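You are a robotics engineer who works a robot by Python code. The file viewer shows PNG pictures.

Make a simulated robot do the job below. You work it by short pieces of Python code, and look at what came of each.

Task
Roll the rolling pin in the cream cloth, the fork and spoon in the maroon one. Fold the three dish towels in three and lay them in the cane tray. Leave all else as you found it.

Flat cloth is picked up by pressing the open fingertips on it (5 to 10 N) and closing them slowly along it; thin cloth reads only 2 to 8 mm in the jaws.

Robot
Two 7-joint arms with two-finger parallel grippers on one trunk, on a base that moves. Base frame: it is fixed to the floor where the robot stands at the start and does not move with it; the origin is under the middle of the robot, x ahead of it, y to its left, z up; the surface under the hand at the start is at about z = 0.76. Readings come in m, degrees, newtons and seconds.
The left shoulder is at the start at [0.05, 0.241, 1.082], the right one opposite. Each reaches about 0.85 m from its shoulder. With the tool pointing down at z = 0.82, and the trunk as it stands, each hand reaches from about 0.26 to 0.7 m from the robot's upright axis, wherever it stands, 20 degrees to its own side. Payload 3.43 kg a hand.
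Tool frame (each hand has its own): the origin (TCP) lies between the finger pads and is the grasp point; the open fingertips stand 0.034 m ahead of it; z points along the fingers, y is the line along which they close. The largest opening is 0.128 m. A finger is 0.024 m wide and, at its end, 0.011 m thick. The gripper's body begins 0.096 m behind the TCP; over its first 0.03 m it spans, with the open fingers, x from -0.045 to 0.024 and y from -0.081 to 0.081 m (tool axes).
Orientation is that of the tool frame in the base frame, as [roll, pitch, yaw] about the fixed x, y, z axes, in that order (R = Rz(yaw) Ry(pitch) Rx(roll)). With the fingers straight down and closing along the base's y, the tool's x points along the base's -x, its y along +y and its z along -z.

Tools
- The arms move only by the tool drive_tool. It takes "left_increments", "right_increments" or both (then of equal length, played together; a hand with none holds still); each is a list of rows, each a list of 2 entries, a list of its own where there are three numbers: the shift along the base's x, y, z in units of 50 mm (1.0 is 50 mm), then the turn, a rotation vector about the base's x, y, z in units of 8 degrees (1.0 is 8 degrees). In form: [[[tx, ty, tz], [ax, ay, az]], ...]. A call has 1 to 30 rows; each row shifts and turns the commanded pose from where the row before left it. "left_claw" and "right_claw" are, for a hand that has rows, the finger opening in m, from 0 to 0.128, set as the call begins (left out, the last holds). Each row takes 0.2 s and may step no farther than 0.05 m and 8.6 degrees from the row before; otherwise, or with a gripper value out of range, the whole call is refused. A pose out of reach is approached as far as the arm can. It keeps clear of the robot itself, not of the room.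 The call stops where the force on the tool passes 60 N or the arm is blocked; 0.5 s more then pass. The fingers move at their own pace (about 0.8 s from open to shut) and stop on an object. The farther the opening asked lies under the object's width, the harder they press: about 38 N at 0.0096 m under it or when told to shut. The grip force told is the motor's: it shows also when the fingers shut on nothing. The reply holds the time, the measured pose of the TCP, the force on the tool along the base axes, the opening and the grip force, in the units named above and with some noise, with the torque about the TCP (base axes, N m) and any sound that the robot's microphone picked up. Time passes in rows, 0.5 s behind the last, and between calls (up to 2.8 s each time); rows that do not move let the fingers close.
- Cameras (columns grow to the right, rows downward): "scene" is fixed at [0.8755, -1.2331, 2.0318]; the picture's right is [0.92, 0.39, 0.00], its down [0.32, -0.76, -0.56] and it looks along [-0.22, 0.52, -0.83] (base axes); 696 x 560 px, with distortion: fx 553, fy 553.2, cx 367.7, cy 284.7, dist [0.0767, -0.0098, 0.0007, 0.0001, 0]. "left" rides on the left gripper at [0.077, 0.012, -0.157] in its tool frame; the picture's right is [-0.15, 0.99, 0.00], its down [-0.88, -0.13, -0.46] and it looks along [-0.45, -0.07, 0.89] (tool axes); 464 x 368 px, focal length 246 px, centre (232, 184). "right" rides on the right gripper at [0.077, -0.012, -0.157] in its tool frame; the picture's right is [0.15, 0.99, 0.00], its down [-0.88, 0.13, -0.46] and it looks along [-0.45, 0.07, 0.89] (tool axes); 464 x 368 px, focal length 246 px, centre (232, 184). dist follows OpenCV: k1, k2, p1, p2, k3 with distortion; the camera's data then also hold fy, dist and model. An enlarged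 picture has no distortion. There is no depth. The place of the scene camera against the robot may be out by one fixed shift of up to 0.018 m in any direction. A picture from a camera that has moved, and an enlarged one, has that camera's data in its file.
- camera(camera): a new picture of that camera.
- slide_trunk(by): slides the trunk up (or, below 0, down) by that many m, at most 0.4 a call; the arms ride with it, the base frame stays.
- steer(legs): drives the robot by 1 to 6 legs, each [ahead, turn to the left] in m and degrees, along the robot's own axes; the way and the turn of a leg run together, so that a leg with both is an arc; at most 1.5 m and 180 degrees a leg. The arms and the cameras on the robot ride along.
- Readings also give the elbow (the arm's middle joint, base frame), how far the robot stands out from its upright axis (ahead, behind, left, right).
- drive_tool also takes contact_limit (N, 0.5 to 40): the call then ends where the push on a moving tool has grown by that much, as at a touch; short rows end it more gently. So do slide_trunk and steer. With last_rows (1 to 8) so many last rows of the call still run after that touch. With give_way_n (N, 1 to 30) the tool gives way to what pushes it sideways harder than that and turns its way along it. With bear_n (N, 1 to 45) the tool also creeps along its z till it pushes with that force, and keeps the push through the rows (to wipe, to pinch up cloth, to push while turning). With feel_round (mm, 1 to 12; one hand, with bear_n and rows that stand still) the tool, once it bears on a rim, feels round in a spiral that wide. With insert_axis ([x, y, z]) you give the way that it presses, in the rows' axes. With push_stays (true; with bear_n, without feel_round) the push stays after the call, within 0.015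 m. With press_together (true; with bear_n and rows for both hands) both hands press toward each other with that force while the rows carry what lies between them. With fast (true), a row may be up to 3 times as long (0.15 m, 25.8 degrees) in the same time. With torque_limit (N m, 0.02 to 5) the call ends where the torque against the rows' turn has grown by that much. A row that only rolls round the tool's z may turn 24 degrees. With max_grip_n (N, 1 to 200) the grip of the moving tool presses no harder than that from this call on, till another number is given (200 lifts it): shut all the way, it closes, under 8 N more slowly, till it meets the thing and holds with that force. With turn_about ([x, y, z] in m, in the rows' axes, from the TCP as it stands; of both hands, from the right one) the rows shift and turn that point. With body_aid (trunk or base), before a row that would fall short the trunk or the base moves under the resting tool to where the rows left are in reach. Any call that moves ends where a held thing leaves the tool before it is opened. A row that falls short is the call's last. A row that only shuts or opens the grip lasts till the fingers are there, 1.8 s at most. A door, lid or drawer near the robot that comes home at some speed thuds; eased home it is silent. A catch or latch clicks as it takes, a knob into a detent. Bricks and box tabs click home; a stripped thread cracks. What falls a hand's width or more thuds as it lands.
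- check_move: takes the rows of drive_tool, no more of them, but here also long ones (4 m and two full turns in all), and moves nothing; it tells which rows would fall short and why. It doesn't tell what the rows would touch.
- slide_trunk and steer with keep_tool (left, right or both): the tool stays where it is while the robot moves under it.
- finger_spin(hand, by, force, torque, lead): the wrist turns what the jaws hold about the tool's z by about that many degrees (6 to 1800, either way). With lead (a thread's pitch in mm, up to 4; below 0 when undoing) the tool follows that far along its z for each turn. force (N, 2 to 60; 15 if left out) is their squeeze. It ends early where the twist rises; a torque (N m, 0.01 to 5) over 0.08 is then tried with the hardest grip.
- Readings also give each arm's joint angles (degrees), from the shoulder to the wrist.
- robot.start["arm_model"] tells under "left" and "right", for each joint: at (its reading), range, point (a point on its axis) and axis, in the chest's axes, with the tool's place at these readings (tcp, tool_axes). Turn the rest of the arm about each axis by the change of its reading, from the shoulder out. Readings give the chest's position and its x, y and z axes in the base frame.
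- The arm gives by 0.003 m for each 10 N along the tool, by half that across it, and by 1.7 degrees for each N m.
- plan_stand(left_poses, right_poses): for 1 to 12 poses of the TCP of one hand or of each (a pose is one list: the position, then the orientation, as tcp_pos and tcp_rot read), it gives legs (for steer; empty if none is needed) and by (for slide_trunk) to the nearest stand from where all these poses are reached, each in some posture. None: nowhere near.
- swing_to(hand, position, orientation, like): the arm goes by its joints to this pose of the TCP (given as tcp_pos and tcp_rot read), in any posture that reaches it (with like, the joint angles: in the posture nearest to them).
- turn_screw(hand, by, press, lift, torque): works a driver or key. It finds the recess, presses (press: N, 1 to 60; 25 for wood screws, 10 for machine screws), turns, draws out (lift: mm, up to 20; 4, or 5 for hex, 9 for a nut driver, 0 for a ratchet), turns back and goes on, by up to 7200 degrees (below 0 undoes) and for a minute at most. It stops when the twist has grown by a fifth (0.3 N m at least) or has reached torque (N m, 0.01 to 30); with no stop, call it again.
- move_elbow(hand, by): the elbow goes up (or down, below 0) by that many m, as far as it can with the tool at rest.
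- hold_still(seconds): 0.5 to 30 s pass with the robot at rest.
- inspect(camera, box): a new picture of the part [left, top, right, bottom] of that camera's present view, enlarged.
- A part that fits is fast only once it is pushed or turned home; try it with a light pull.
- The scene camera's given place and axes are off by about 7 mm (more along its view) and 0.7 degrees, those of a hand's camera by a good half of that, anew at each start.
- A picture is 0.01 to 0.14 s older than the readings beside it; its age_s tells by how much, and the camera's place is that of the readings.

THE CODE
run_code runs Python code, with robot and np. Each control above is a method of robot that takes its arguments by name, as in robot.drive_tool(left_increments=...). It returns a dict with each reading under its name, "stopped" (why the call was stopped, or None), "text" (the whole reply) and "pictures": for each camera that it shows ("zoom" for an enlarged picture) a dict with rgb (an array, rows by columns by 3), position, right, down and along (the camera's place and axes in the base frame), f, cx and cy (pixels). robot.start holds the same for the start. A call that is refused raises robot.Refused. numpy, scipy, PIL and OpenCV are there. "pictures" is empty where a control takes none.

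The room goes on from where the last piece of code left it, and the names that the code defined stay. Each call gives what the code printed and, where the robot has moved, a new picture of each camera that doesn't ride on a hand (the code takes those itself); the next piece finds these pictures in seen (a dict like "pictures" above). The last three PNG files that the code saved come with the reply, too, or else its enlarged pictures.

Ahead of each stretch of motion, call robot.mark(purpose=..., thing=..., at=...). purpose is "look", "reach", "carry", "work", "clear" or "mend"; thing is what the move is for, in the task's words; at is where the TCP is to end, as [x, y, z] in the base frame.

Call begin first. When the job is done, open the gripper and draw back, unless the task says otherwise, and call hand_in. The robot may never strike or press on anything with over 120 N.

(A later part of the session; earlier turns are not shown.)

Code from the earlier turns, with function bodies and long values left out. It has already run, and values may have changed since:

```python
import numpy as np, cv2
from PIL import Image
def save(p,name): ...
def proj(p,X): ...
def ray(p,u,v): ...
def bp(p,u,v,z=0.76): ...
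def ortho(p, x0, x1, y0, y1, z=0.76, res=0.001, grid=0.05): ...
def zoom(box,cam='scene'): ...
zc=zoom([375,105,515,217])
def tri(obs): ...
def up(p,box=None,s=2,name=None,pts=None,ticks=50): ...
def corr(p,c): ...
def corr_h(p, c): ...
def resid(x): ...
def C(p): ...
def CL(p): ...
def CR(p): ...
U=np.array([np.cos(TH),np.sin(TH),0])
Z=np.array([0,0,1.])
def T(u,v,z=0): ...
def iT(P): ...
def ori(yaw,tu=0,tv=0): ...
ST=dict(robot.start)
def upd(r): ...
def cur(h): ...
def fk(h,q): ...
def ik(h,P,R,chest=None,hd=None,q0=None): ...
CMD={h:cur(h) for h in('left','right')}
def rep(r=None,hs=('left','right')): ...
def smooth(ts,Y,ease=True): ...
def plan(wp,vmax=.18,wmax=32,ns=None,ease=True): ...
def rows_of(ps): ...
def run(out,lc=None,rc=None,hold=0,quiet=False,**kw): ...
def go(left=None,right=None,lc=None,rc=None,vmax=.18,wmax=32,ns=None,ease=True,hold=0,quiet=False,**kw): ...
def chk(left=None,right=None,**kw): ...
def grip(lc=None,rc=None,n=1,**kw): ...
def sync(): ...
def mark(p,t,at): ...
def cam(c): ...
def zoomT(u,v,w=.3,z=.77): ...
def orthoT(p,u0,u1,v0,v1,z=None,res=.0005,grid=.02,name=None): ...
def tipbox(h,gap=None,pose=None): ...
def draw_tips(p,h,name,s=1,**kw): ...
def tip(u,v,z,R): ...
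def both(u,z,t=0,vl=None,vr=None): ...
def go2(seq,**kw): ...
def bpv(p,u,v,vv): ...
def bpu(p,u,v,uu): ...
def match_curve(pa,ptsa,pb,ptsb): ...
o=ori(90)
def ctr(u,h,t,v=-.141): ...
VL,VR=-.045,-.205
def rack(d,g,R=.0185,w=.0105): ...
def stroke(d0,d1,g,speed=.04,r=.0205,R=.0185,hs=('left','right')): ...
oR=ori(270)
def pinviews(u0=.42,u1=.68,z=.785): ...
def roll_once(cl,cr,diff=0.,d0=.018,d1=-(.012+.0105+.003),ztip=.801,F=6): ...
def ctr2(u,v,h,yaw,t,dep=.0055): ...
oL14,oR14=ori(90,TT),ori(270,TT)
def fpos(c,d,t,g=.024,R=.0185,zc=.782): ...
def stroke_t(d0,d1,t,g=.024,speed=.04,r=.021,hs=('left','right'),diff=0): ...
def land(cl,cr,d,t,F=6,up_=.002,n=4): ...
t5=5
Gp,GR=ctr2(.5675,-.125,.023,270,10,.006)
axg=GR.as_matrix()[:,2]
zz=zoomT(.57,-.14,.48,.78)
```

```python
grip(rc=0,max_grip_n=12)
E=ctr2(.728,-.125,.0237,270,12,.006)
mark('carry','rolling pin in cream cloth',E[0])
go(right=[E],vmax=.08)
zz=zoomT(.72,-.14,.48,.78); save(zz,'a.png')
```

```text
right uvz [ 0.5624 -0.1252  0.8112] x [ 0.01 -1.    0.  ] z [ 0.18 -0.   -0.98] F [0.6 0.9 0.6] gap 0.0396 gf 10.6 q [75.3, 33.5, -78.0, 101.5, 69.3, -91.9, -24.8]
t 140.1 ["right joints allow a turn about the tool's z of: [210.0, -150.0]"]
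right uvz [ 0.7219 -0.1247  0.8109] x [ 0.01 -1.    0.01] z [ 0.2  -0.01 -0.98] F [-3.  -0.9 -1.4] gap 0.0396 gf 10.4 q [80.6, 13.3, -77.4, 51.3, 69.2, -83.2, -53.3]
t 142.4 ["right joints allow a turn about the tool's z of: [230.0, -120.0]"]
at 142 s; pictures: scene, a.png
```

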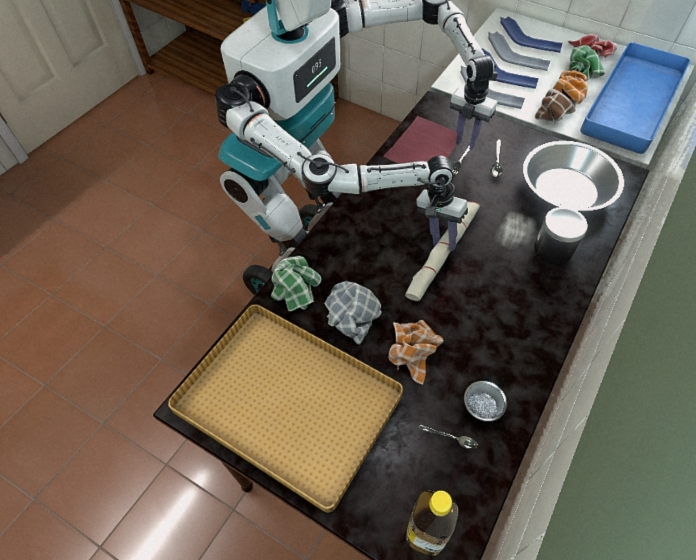

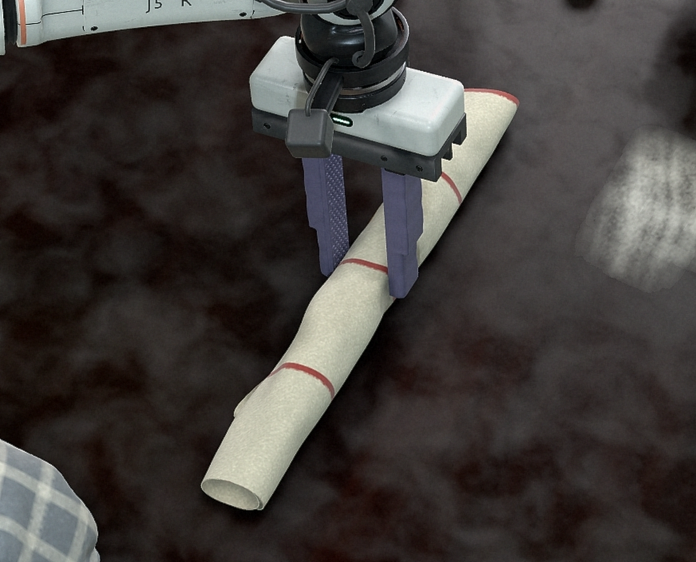

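```python
mark('clear','rolling pin in cream cloth',T(.50,-.08,.90))
grip(rc=.062,quiet=True)
P,R=CMD['right']; ax=R.as_matrix()[:,2]
go(right=[(P-ax*.05,R),(T(.46,-.10,.88),ori(270))],quiet=True); sync(); rep()
Lp=cam('left'); up(Lp,name='a.png')
zc2=zoomT(.66,.27,.26,.765); up(zc2,name='b.png',s=2)
zz=zoomT(.72,-.14,.48,.78); save(zz,'c.png')
```

```text
left uvz [0.6066 0.2498 0.8488] x [-0.  1. -0.] z [ 0.01 -0.   -1.  ] F [-0.1  0.6 -0.5] gap 0.0349 gf 0.0 q [97.5, 40.1, -101.4, 82.1, 96.5, -84.0, -48.9]
right uvz [ 0.4594 -0.0997  0.8801] x [ 0.01 -1.    0.  ] z [ 0. -0. -1.] F [-0.4 -0.2 -2. ] gap 0.0616 gf 0.1 q [84.5, 32.7, -77.6, 113.7, 89.4, -100.7, -9.9]
at 145 s; pictures: scene, a.png, b.png, c.png
```

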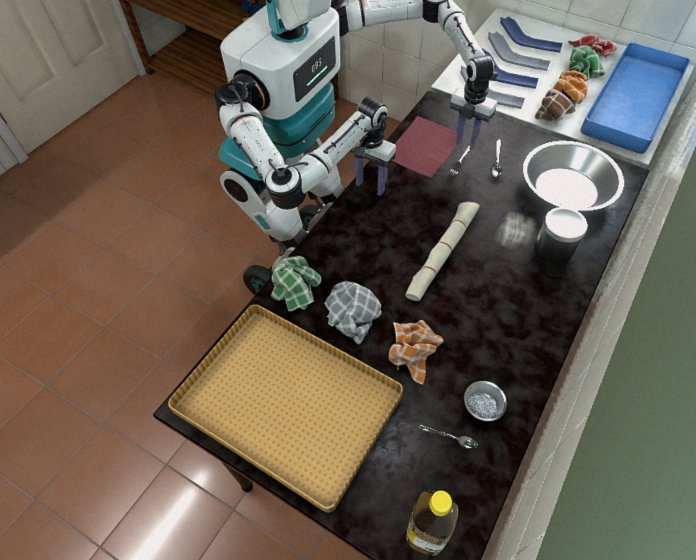

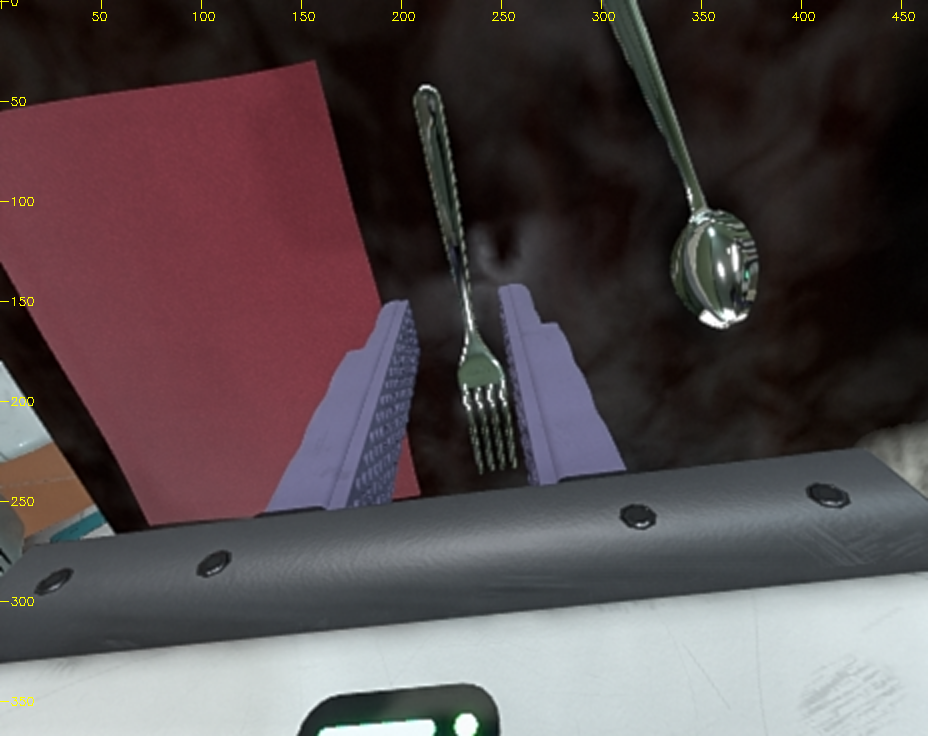

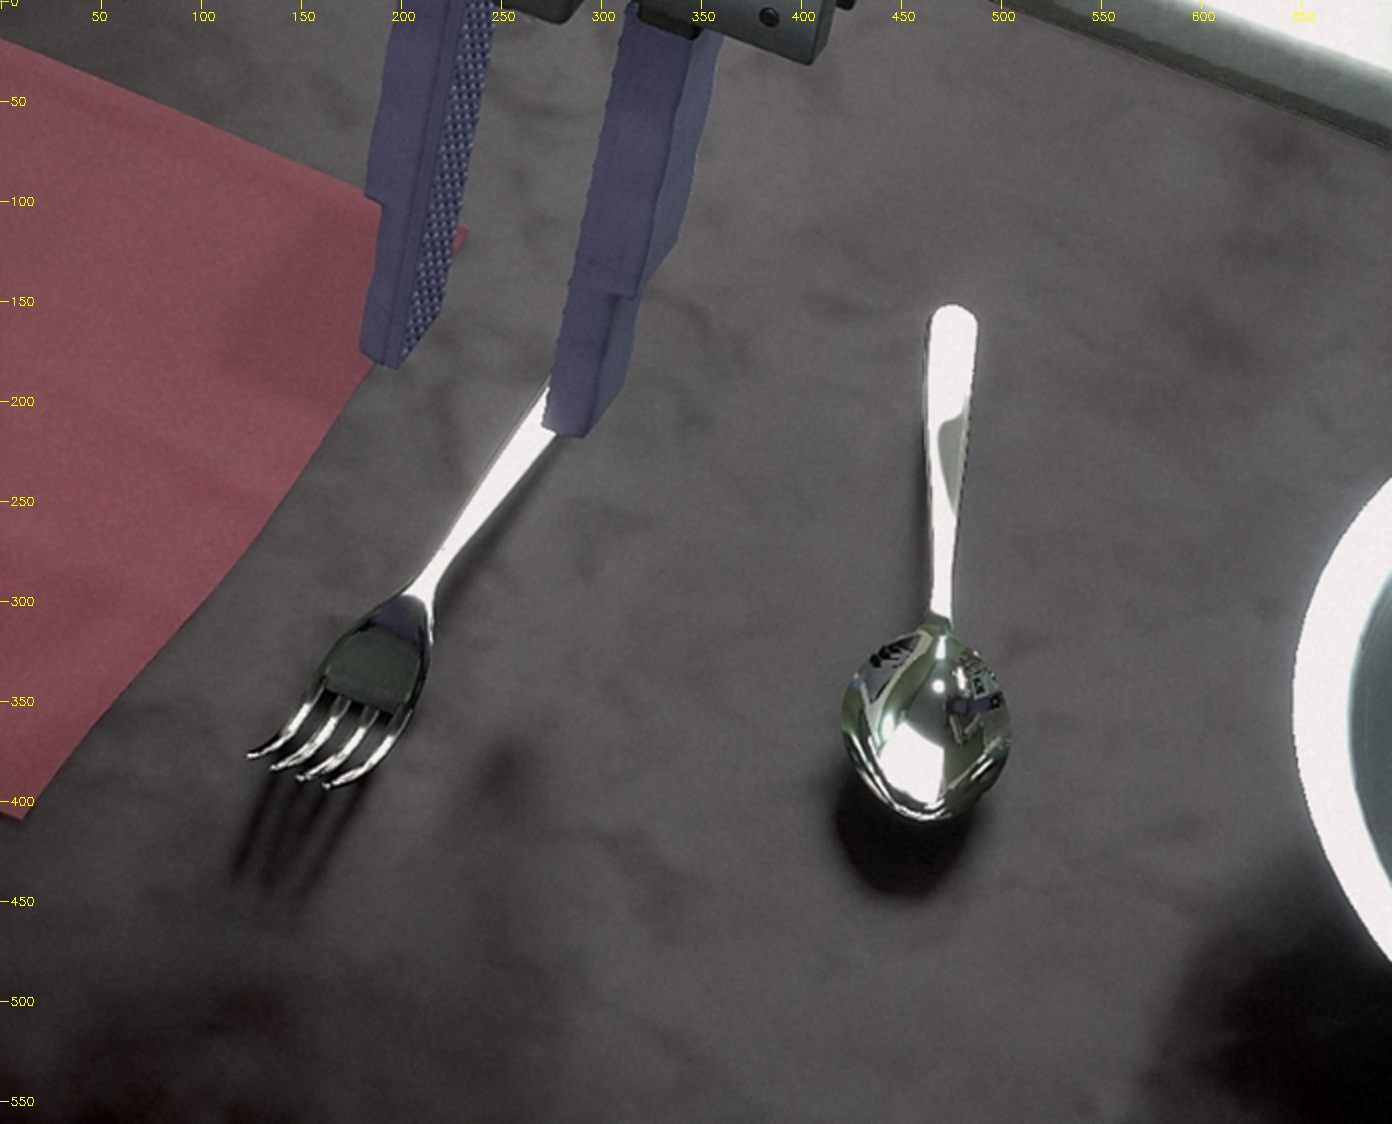

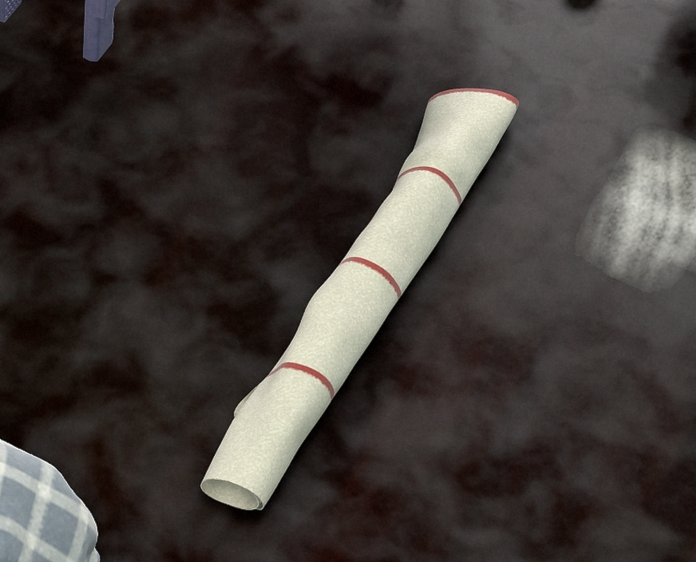

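```python
def t3(*obs):
    X,r=tri(obs); return iT(X),r.max().round(4)
print('fork tip',t3((C(zc2),143,387),(CL(Lp),248,234)))
print('fork root',t3((C(zc2),183,348),(CL(Lp),241,194)))
print('fork neck',t3((C(zc2),208,294),(CL(Lp),236,167)))
print('fork end',t3((C(zc),491,184),(CL(Lp),213,43)))
print('spoon tip',t3((C(zc2),465,410),(CL(Lp),362,163.5)))
print('spoon neck',t3((C(zc2),470,310),(CL(Lp),350,105)))
print('spoon end',iT(bp(C(zc2),476,152,.763)))
print('cloth FL',t3((C(zc2),234,115),(CL(Lp),158,30)),'FR',t3((C(zc2),11,409),(CL(Lp),210,247)))
for h,u,v,yaw,t in [('right',.395,.168,270,0),('right',.48,.168,270,-25),('right',.545,.168,270,0),('right',.46,.168,270,50),('left',.395,.298,90,0),('left',.48,.298,90,-25),('left',.46,.298,90,50),('left',.46,.233,90,55),('left',.71,.29,110,5)]:
    R=ori(yaw,t); print(h,u,t,ik(h,tip(u,v,.765,R),R))
```

```text
fork tip (array([0.6109, 0.1421, 0.7781]), np.float64(0.0003))
fork root (array([0.61  , 0.1886, 0.7643]), np.float64(0.001))
fork neck (array([0.6074, 0.2233, 0.7683]), np.float64(0.0008))
fork end (array([0.6047, 0.338 , 0.7618]), np.float64(0.0002))
spoon tip (array([0.7393, 0.2106, 0.7721]), np.float64(0.0027))
spoon neck (array([0.7183, 0.2712, 0.7752]), np.float64(0.0005))
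spoon end [0.6728 0.3875 0.763 ]
cloth FL (array([0.5596, 0.3543, 0.7588]), np.float64(0.0004)) FR (array([0.5595, 0.1145, 0.7607]), np.float64(0.0002))
right 0.395 0 (array([ 78., -16., -88.,  81.,  78., -93.,   6.]), np.float64(0.0), np.float64(0.0))
right 0.48 -25 (array([ 81., -20., -90.,  39., 104., -95., -30.]), np.float64(24.6), np.float64(3.7))
right 0.545 0 (array([ 83., -20., -90.,  46.,  84., -86., -23.]), np.float64(7.8), np.float64(1.2))
right 0.46 50 (array([  60.,  -20., -101.,   93.,   15., -110.,   16.]), np.float64(0.0), np.float64(0.0))
left 0.395 0 (array([  95.,   74., -106.,  132.,   83.,  -81.,  -32.]), np.float64(0.0), np.float64(0.0))
left 0.48 -25 (array([  91.,   46., -105.,   83.,  107.,  -96.,  -54.]), np.float64(0.0), np.float64(0.0))
left 0.46 50 (array([  93.,   81., -144.,  141.,  -13.,  -57.,   14.]), np.float64(34.9), np.float64(1.8))
left 0.46 55 (array([  83.,   49., -144.,  141.,  -17.,  -89.,   34.]), np.float64(35.1), np.float64(2.1))
left 0.71 5 (array([  90.,   28., -101.,   49.,   96.,  -76.,  -49.]), np.float64(0.0), np.float64(0.0))
at 145 s; pictures: none, as the robot has not moved
```

```python
oS=ori(111.2)
SG=tip(.7105,.290,.7625,oS)
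print(ik('left',SG,oS))
mark('reach','spoon',SG)
go(left=[(SG+Z*.03,oS)],lc=.03,quiet=True); sync(); rep(None,['left'])
Lp=cam('left')
orthoT(CL(Lp),.64,.78,.18,.42,z=.769,name='a.png',res=.0003);
```

```text
(array([  88.,   20., -101.,   34.,   98.,  -82.,  -56.]), np.float64(0.0), np.float64(0.0))
left uvz [0.7102 0.2896 0.8274] x [-0.36  0.93  0.01] z [-0.01  0.   -1.  ] F [-0.6  0.5 -1.2] gap 0.0299 gf 0.1 q [90.6, 20.7, -98.8, 34.4, 97.3, -86.0, -55.6]
at 147 s; pictures: scene, a.png
```

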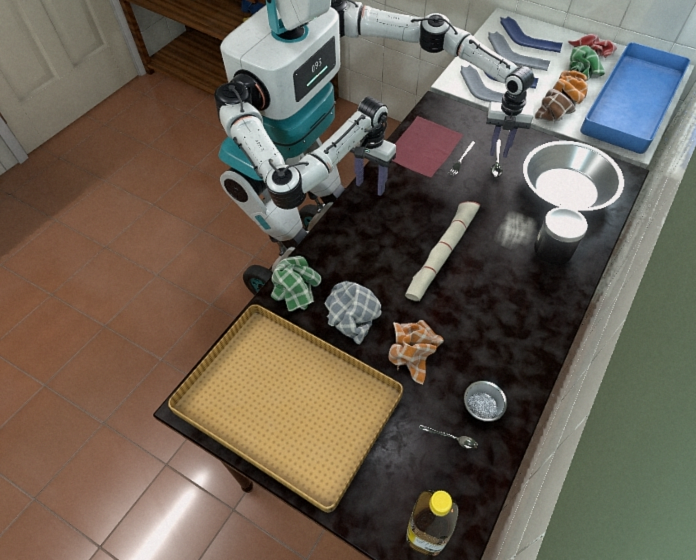

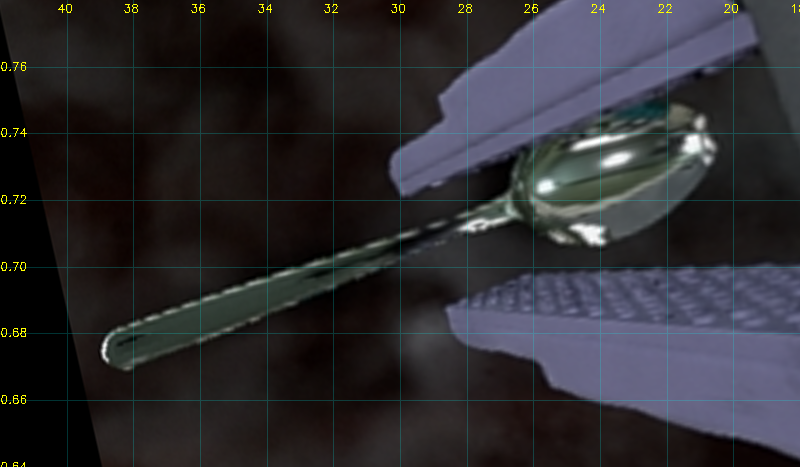

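```python
go(left=[(SG,oS)],vmax=.06,quiet=True)
grip(lc=0,max_grip_n=15)
SP=tip(.459,.238,.765,o)
mark('carry','spoon',SP)
go(left=[(SG+Z*.035-U*.015,ori(110)),(SP+Z*.03+U*.03,ori(92)),(SP,o)],vmax=.15)
Lp=cam('left')
orthoT(CL(Lp),.36,.58,.10,.38,z=.768,name='a.png',res=.0003);
zz=zoomT(.47,.235,.3,.77); save(zz,'b.png')
```

```text
left uvz [0.7109 0.2904 0.7963] x [-0.36  0.93 -0.  ] z [ 0. -0. -1.] F [ 0.4  1.1 -1.8] gap 0.0061 gf 12.5 q [87.3, 20.4, -98.0, 33.4, 96.2, -82.9, -56.3]
t 149.6 ["left joints allow a turn about the tool's z of: [110.0, -230.0]"]
left uvz [0.4595 0.2383 0.7984] x [-0.  1. -0.] z [ 0. -0. -1.] F [ 0.2  1.4 -1.7] gap 0.0061 gf 11.9 q [95.8, 55.7, -105.9, 119.2, 87.5, -78.6, -26.9]
t 152.1 ["left joints allow a turn about the tool's z of: [140.0, -200.0]"]
at 152 s; pictures: scene, a.png, b.png
```

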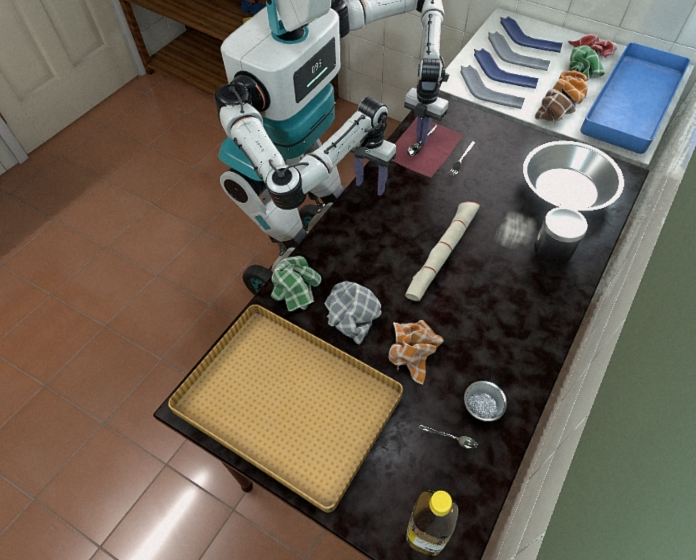

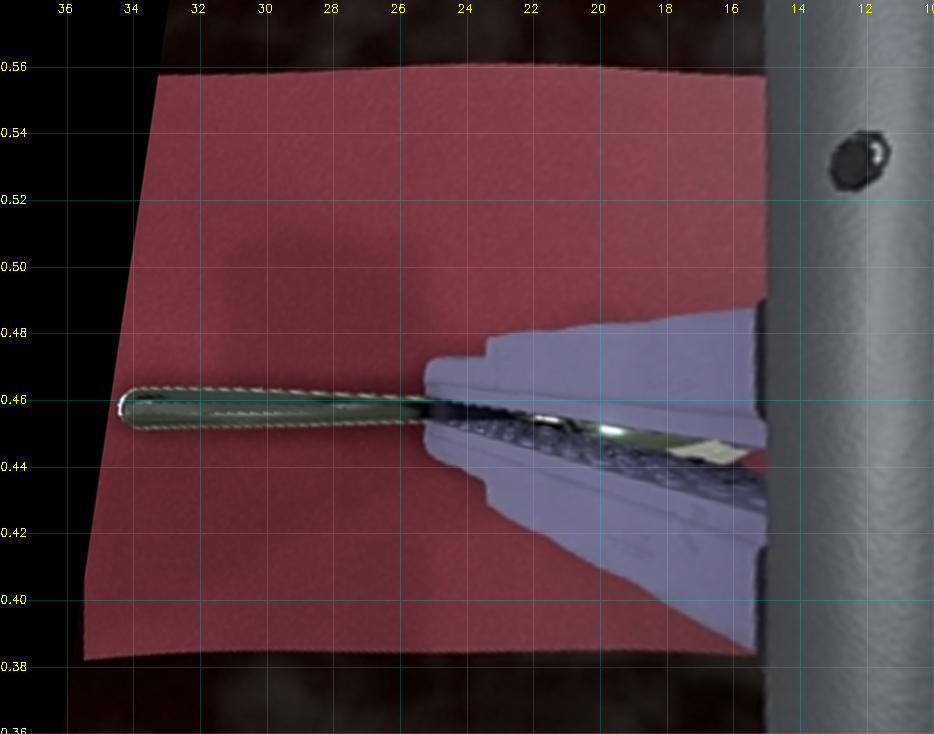

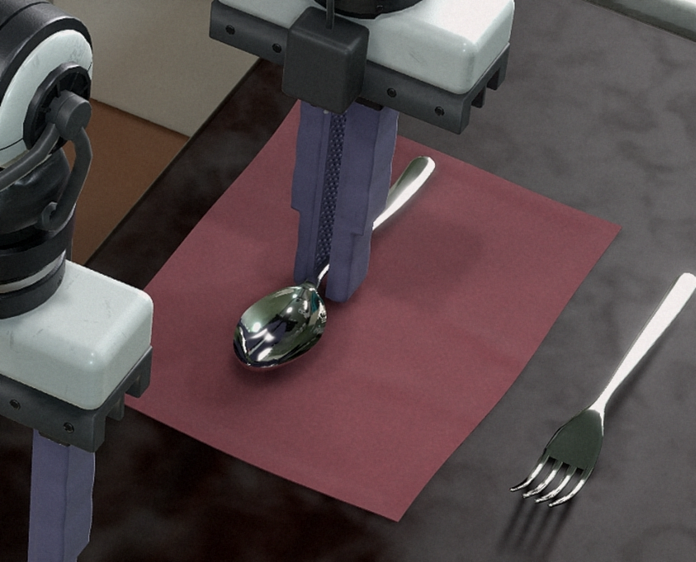

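```python
SP=tip(.460,.230,.7642,o)
go(left=[(SP,o)],vmax=.04,quiet=True)
grip(lc=.026,quiet=True)
oF=ori(91.3); FG=tip(.607,.246,.7622,oF)
mark('reach','fork',FG)
go(left=[(SP+Z*.03+U*.003,o),(FG+Z*.03-U*.02,oF),(FG,oF)],vmax=.14,quiet=True); rep(None,['left'])
zz=zoomT(.52,.235,.3,.77); up(zz,name='b.png',s=2);
```

```text
left uvz [0.607  0.2467 0.7955] x [-0.02  1.    0.  ] z [ 0.  0. -1.] F [-0.2  0.1 -0.6] gap 0.0259 gf 0.0 q [91.8, 38.9, -101.9, 80.7, 93.2, -79.6, -47.5]
at 155 s; pictures: scene, b.png
```

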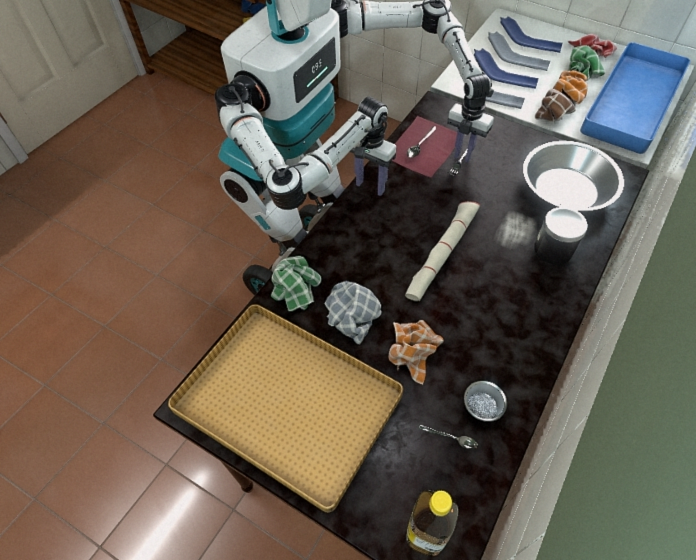

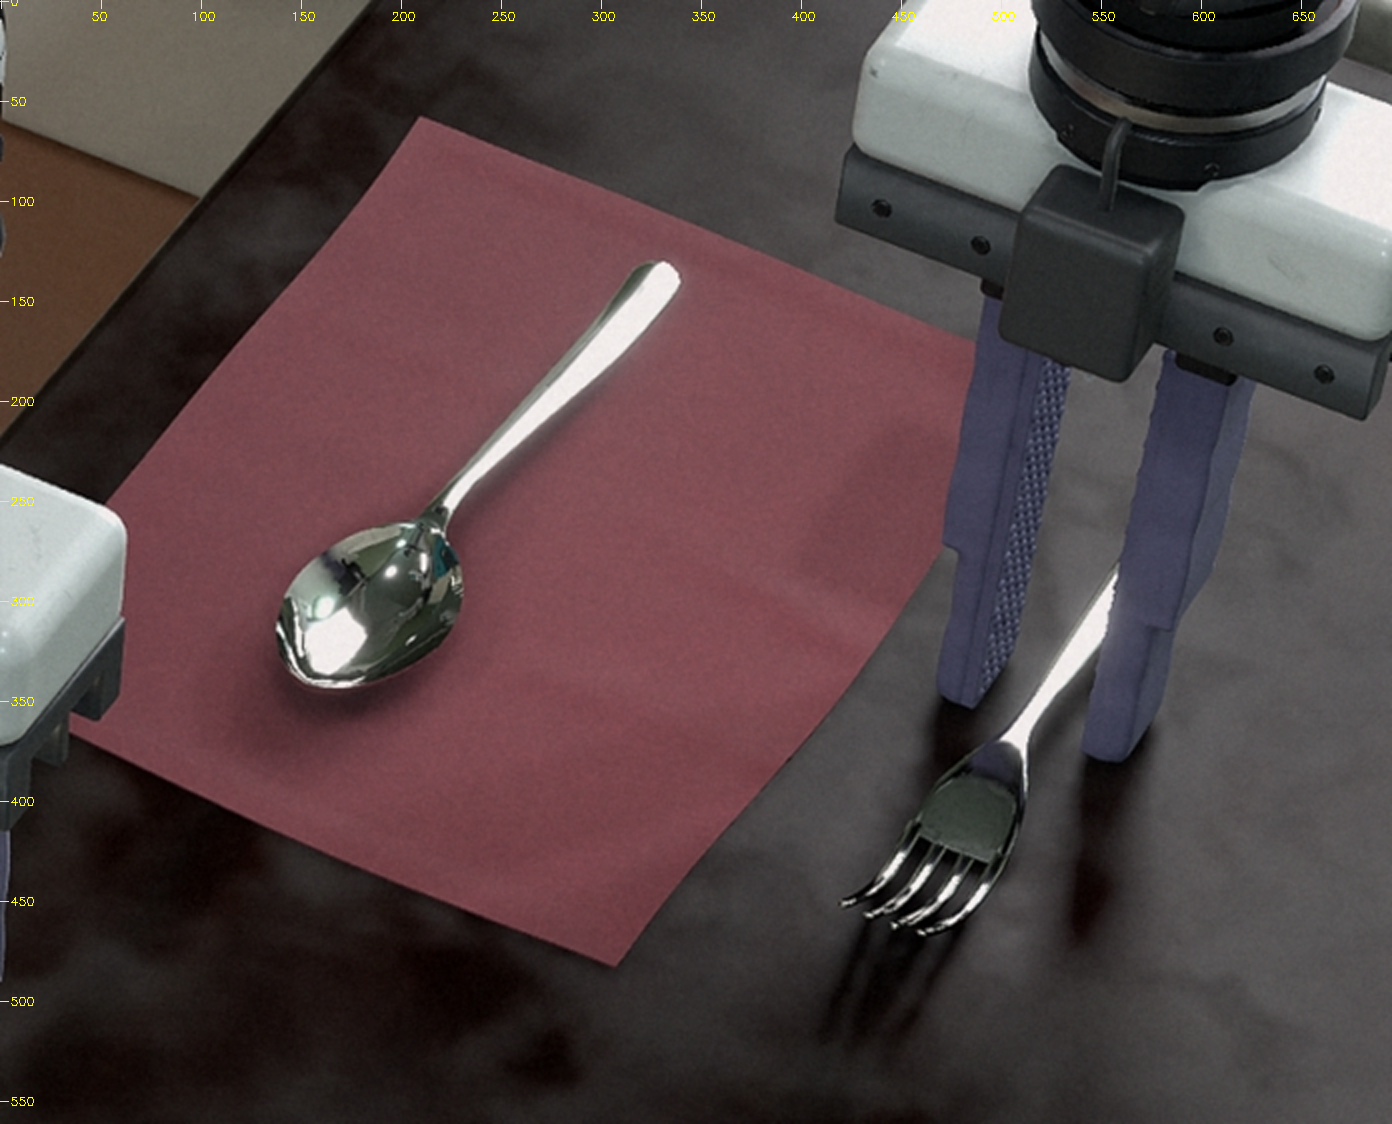

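```python
grip(lc=0,max_grip_n=15)
FP=tip(.4595,.239,.7755,o)
mark('carry','fork',FP)
go(left=[(FG+Z*.035-U*.015,oF),(FP+Z*.02+U*.02,o),(FP,o)],vmax=.12)
Lp=cam('left')
orthoT(CL(Lp),.40,.52,.10,.38,z=.772,name='a.png',res=.0003);
zz=zoomT(.47,.235,.24,.77); up(zz,name='b.png',s=2);
```

```text
left uvz [0.607  0.2466 0.7955] x [-0.02  1.    0.  ] z [ 0.  0. -1.] F [-0.1 -0.1 -0.8] gap 0.0072 gf 12.8 q [91.8, 38.9, -101.9, 80.8, 93.1, -79.6, -47.4]
t 157.0 ["left joints allow a turn about the tool's z of: [120.0, -220.0]"]
left uvz [0.4594 0.2393 0.8089] x [-0.01  1.   -0.  ] z [ 0. -0. -1.] F [-0.2  0.5 -0.6] gap 0.0072 gf 12.7 q [97.4, 56.1, -105.5, 119.6, 88.9, -79.7, -26.8]
t 159.1 ["left joints allow a turn about the tool's z of: [140.0, -200.0]"]
at 159 s; pictures: scene, a.png, b.png
```

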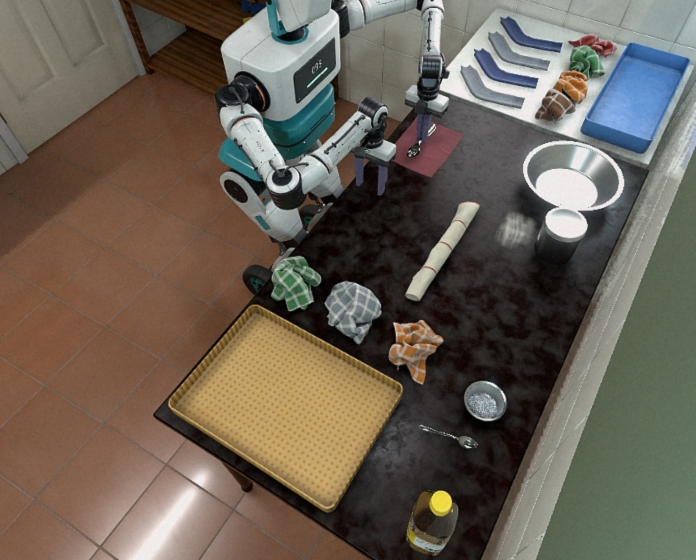

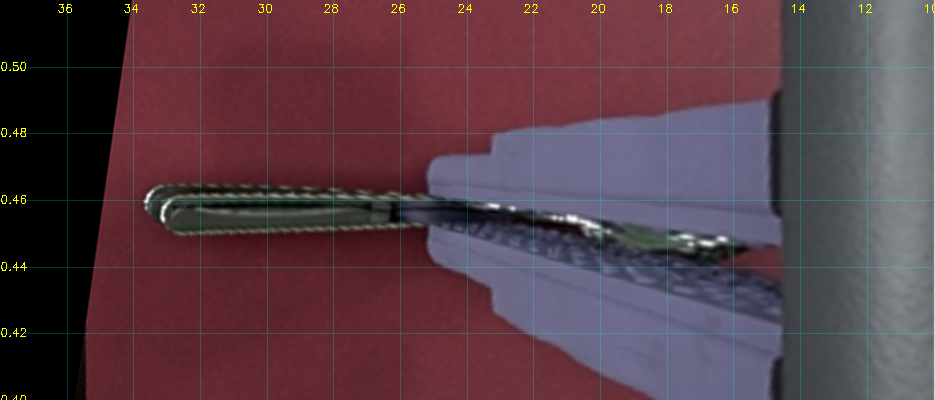

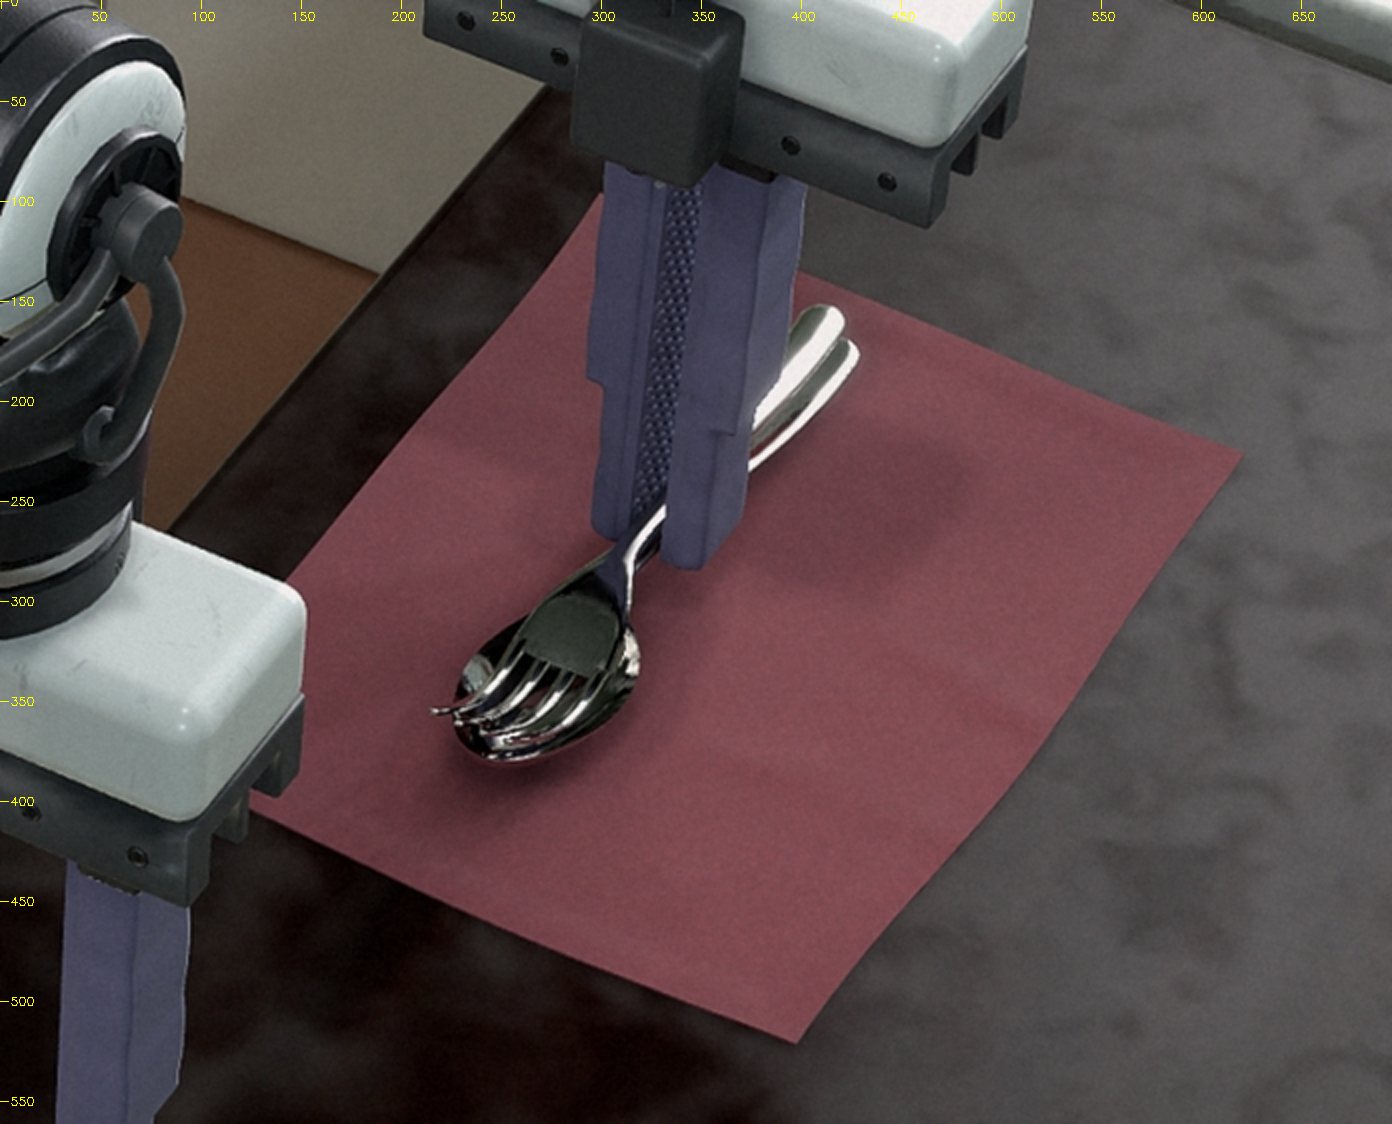

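```python
FP=tip(.461,.238,.7725,o)
go(left=[(FP,o)],vmax=.015); 
mark('clear','fork',FP+Z*.05)
grip(lc=.024,quiet=True)
go(left=[(FP+Z*.045,o)],quiet=True); sync()
Lp=cam('left')
orthoT(CL(Lp),.36,.58,.10,.38,z=.768,name='a.png',res=.0003);
zz=zoomT(.47,.235,.24,.77); up(zz,name='b.png',s=2);
for hd in (20,25,30):
  ch=np.array(ST['chest position'])
  print(hd,[ (h[0],)+tuple(ik(h,tip(u,v,.765,ori(yaw,t)),ori(yaw,t),ch,hd-7.6)[1:]) for h,u,v,yaw,t in [('right',.395,.168,270,0),('right',.48,.168,270,-25),('right',.545,.168,270,0),('right',.45,.168,270,50),('left',.395,.298,90,0),('left',.48,.298,90,-25),('left',.545,.298,90,0),('left',.45,.298,90,50)]])
```

```text
left uvz [0.4615 0.2389 0.8067] x [-0.  1. -0.] z [ 0. -0. -1.] F [-1.3  1.2  0.7] gap 0.0072 gf 12.4 q [97.1, 55.7, -105.5, 118.9, 88.8, -79.5, -27.1]
t 159.8 ["left joints allow a turn about the tool's z of: [140.0, -200.0]"]
20 [('r', np.float64(0.0), np.float64(0.0)), ('r', np.float64(0.0), np.float64(0.0)), ('r', np.float64(0.0), np.float64(0.0)), ('r', np.float64(0.0), np.float64(0.0)), ('l', np.float64(0.0), np.float64(0.0)), ('l', np.float64(0.0), np.float64(0.0)), ('l', np.float64(0.0), np.float64(0.0)), ('l', np.float64(0.0), np.float64(0.0))]
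25 [('r', np.float64(0.0), np.float64(0.0)), ('r', np.float64(0.0), np.float64(0.0)), ('r', np.float64(0.0), np.float64(0.0)), ('r', np.float64(0.0), np.float64(0.0)), ('l', np.float64(0.0), np.float64(0.0)), ('l', np.float64(0.0), np.float64(0.0)), ('l', np.float64(0.0), np.float64(0.0)), ('l', np.float64(0.0), np.float64(0.0))]
30 [('r', np.float64(0.0), np.float64(0.0)), ('r', np.float64(0.0), np.float64(0.0)), ('r', np.float64(0.0), np.float64(0.0)), ('r', np.float64(0.0), np.float64(0.0)), ('l', np.float64(0.0), np.float64(0.0)), ('l', np.float64(0.0), np.float64(0.0)), ('l', np.float64(0.0), np.float64(0.0)), ('l', np.float64(0.0), np.float64(0.0))]
at 161 s; pictures: scene, a.png, b.png
```

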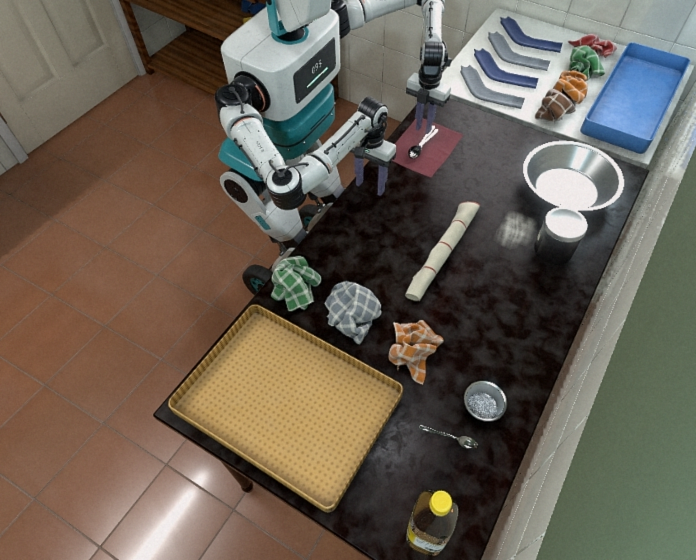

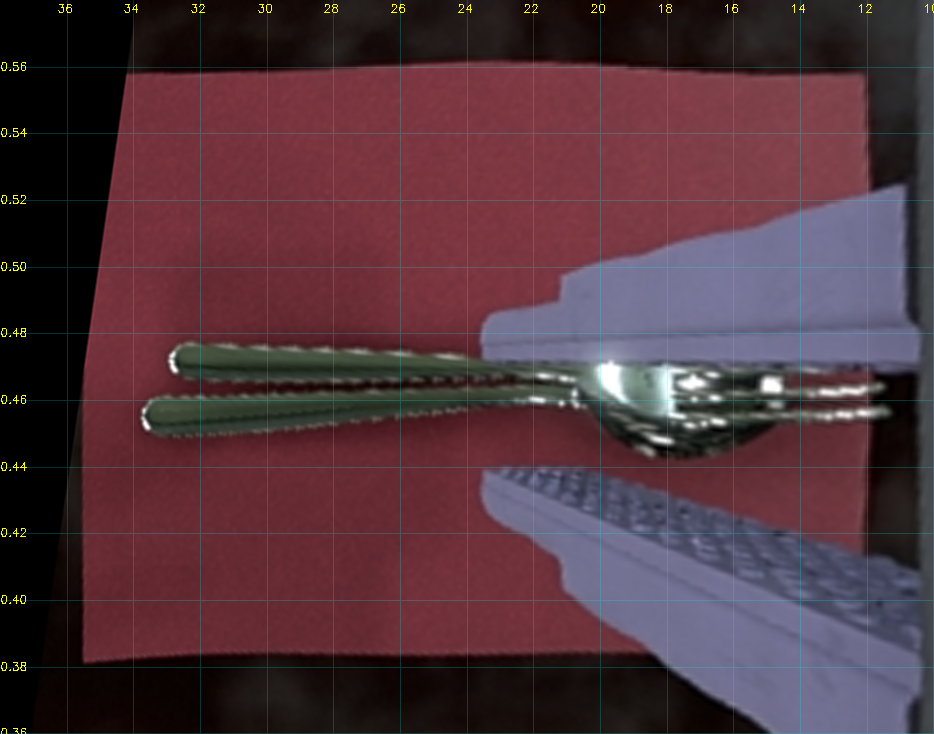

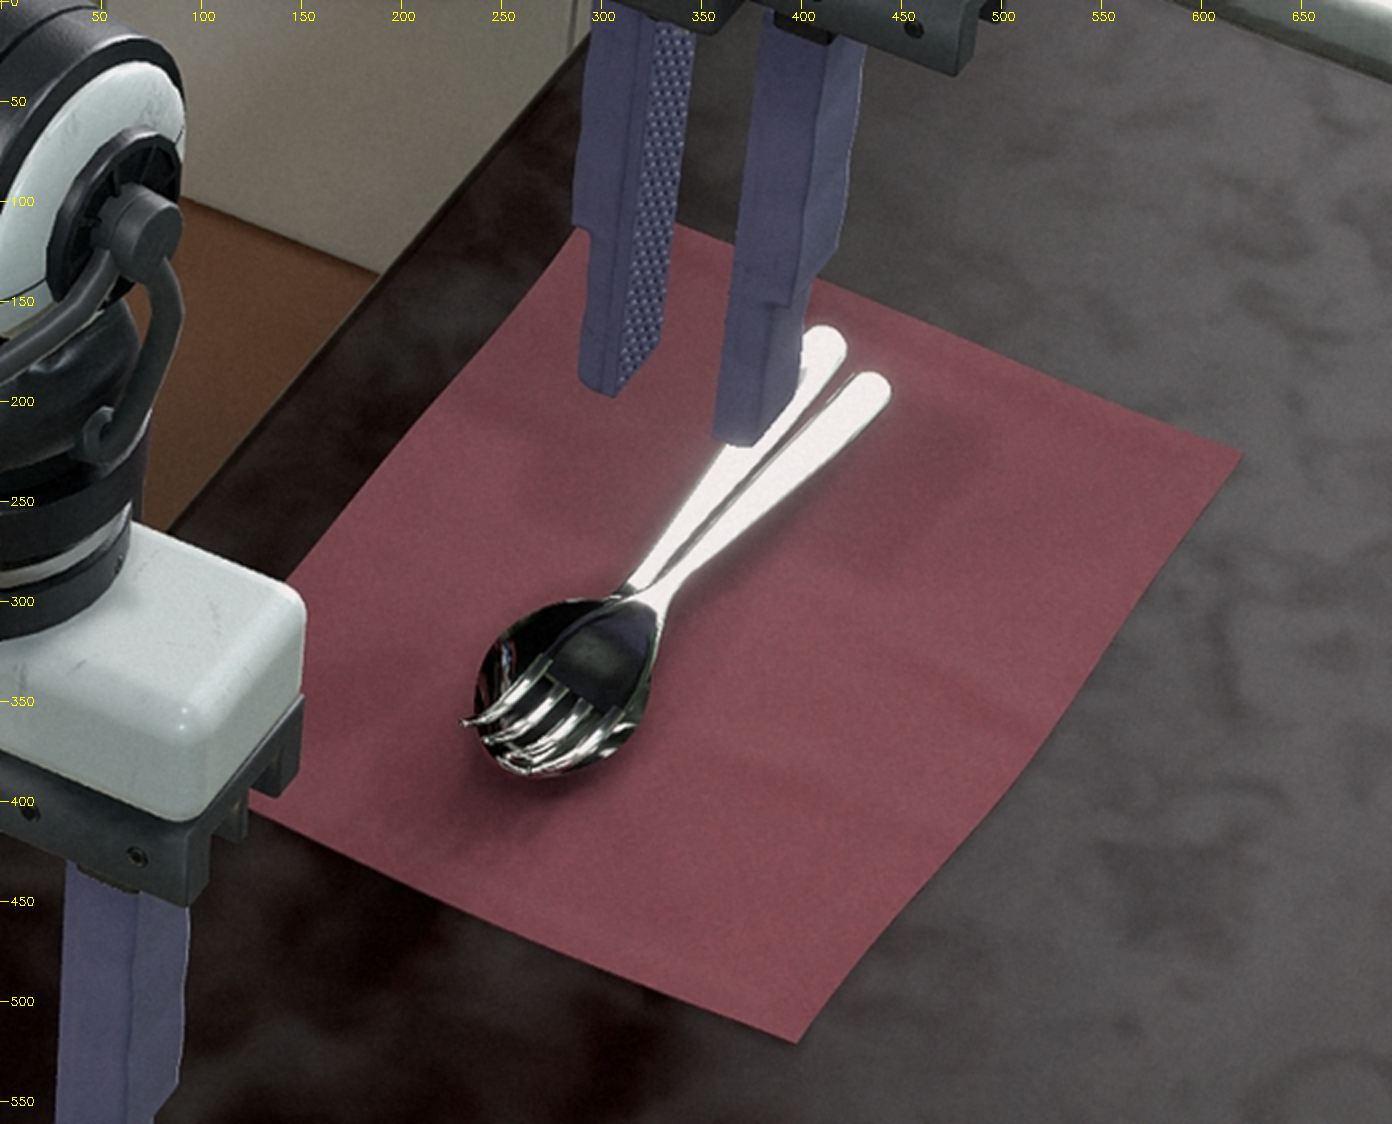

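```python
VL,VR=.298,.168
mark('reach','maroon cloth',tip(.402,VR,.762,oR))
r=upd(robot.steer(legs=[[0,22]])); sync(); rep(r); print(ST['robot x, y, heading'],iT(ST['chest position']))
gm=.028
go2([(.402,.785),(.402,.766)],lc=gm,rc=gm,vmax=.13,quiet=True); sync(); rep()
Lp=cam('left'); Rp=cam('right')
a=orthoT(CL(Lp),.34,.58,.235,.39,z=.761,res=.0003); b=orthoT(CR(Rp),.34,.58,.08,.235,z=.761,res=.0003)
Image.fromarray(np.hstack([a,b])).save('a.png')
```

```text
left uvz [0.346  0.3684 0.8511] x [-0.38  0.93 -0.  ] z [ 0. -0. -1.] F [ 0.3  1.3 -1.5] gap 0.0241 gf 0.1 q [101.2, 56.3, -101.6, 119.3, 94.4, -85.0, -27.7]
right uvz [0.4707 0.0536 0.8801] x [ 0.38 -0.92  0.  ] z [-0. -0. -1.] F [-0.3  2.1 -2. ] gap 0.0616 gf 0.0 q [84.9, 32.7, -77.2, 113.4, 90.1, -101.1, -10.0]
t 163.5 []
[0.0659, -0.0055, 14.3] [0.0694 0.0051 1.0789]
left uvz [0.4016 0.2979 0.7999] x [-0.  1.  0.] z [-0.  0. -1.] F [-0.3  0.8  0.1] gap 0.0281 gf 0.1 q [93.9, 38.3, -102.9, 109.9, 89.3, -79.3, -40.6]
right uvz [0.4018 0.168  0.7999] x [ 0. -1.  0.] z [-0. -0. -1.] F [-1.2  1.1 -0.3] gap 0.0407 gf 0.2 q [77.9, 9.6, -85.6, 100.9, 78.8, -94.6, 22.5]
at 166 s; pictures: scene, a.png
```

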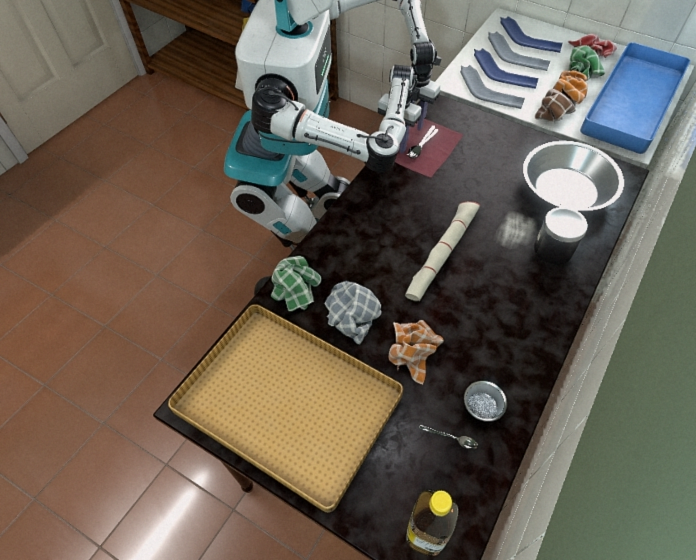

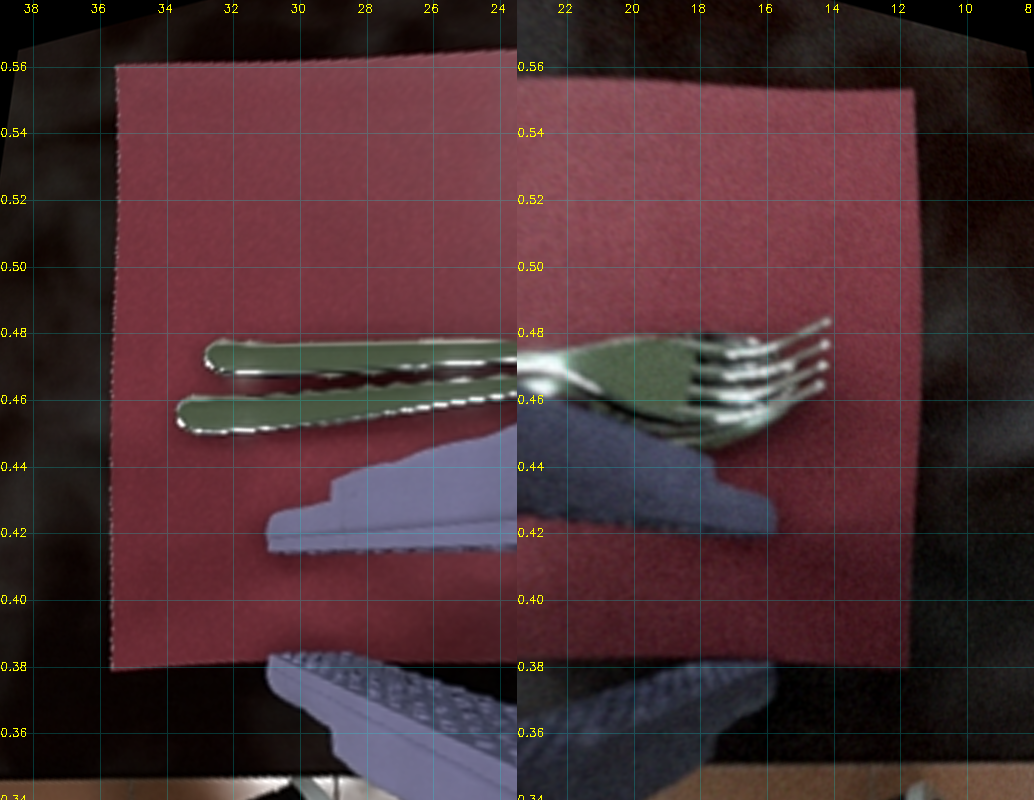

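```python
go2([(.402,.7635)],lc=gm,rc=gm,ns=[3],max_grip_n=200,quiet=True); rep()
r=grip(lc=gm,rc=gm,n=3,bear_n=6)
```

```text
left uvz [0.4023 0.2981 0.7976] x [ 0.  1. -0.] z [ 0. -0. -1.] F [-1.2  0.1 -0.2] gap 0.0281 gf 0.1 q [93.5, 38.6, -102.9, 109.9, 89.0, -78.8, -41.2]
right uvz [0.4019 0.1682 0.7977] x [ 0. -1.  0.] z [-0. -0. -1.] F [ 0.5 -0.  -0.9] gap 0.0277 gf 0.0 q [77.6, 9.6, -85.8, 100.8, 78.5, -94.5, 22.5]
left uvz [0.4022 0.2982 0.7952] x [ 0.  1. -0.] z [ 0. -0. -1.] F [-2.   1.   9.1] gap 0.0284 gf 0.4 q [93.1, 38.5, -103.0, 109.7, 88.6, -78.6, -41.2]
right uvz [0.402  0.1682 0.7952] x [ 0. -1.  0.] z [-0. -0. -1.] F [-1.3 -2.5  8.4] gap 0.0277 gf 0.2 q [77.3, 9.6, -86.0, 100.5, 78.2, -94.2, 22.2]
t 167.4 ["left joints allow a turn about the tool's z of: [130.0, -210.0]", "right joints allow a turn about the tool's z of: [160.0, -190.0]"]
at 167 s; pictures: scene
```

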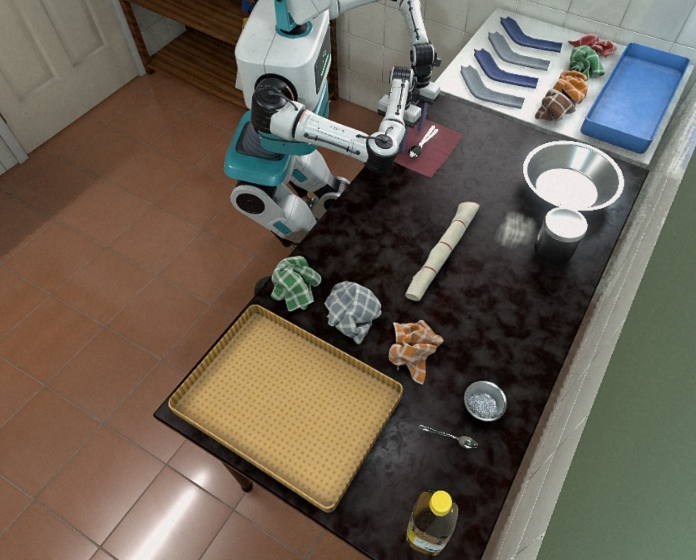

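```python
r=go(left=[(CMD['left'][0]+U*.010,None)],right=[(CMD['right'][0]+U*.010,None)],ns=[4],ease=False,hold=2,lc=0,rc=0,bear_n=6,max_grip_n=20)
def hands(name='a.png',s=2):
    global Lp,Rp
    Lp=cam('left'); Rp=cam('right')
    Image.fromarray(np.hstack([up(Lp,[60,0,420,270],s),up(Rp,[50,0,410,270],s)])).save(name)
hands()
```

```text
left uvz [0.4124 0.2979 0.7952] x [ 0.01  1.   -0.  ] z [-0.  0. -1.] F [-3.1  0.3  5.9] gap 0.0061 gf 15.5 q [92.9, 36.9, -102.6, 107.1, 89.2, -79.0, -42.4]
right uvz [0.4116 0.1686 0.7952] x [-0.   -1.   -0.01] z [-0.01  0.01 -1.  ] F [-2.9 -1.3  4.4] gap 0.0058 gf 19.8 q [77.3, 10.5, -85.6, 99.6, 78.3, -93.7, 20.4]
t 168.8 ["left joints allow a turn about the tool's z of: [130.0, -210.0]", "right joints allow a turn about the tool's z of: [160.0, -190.0]"]
at 169 s; pictures: scene, a.png
```

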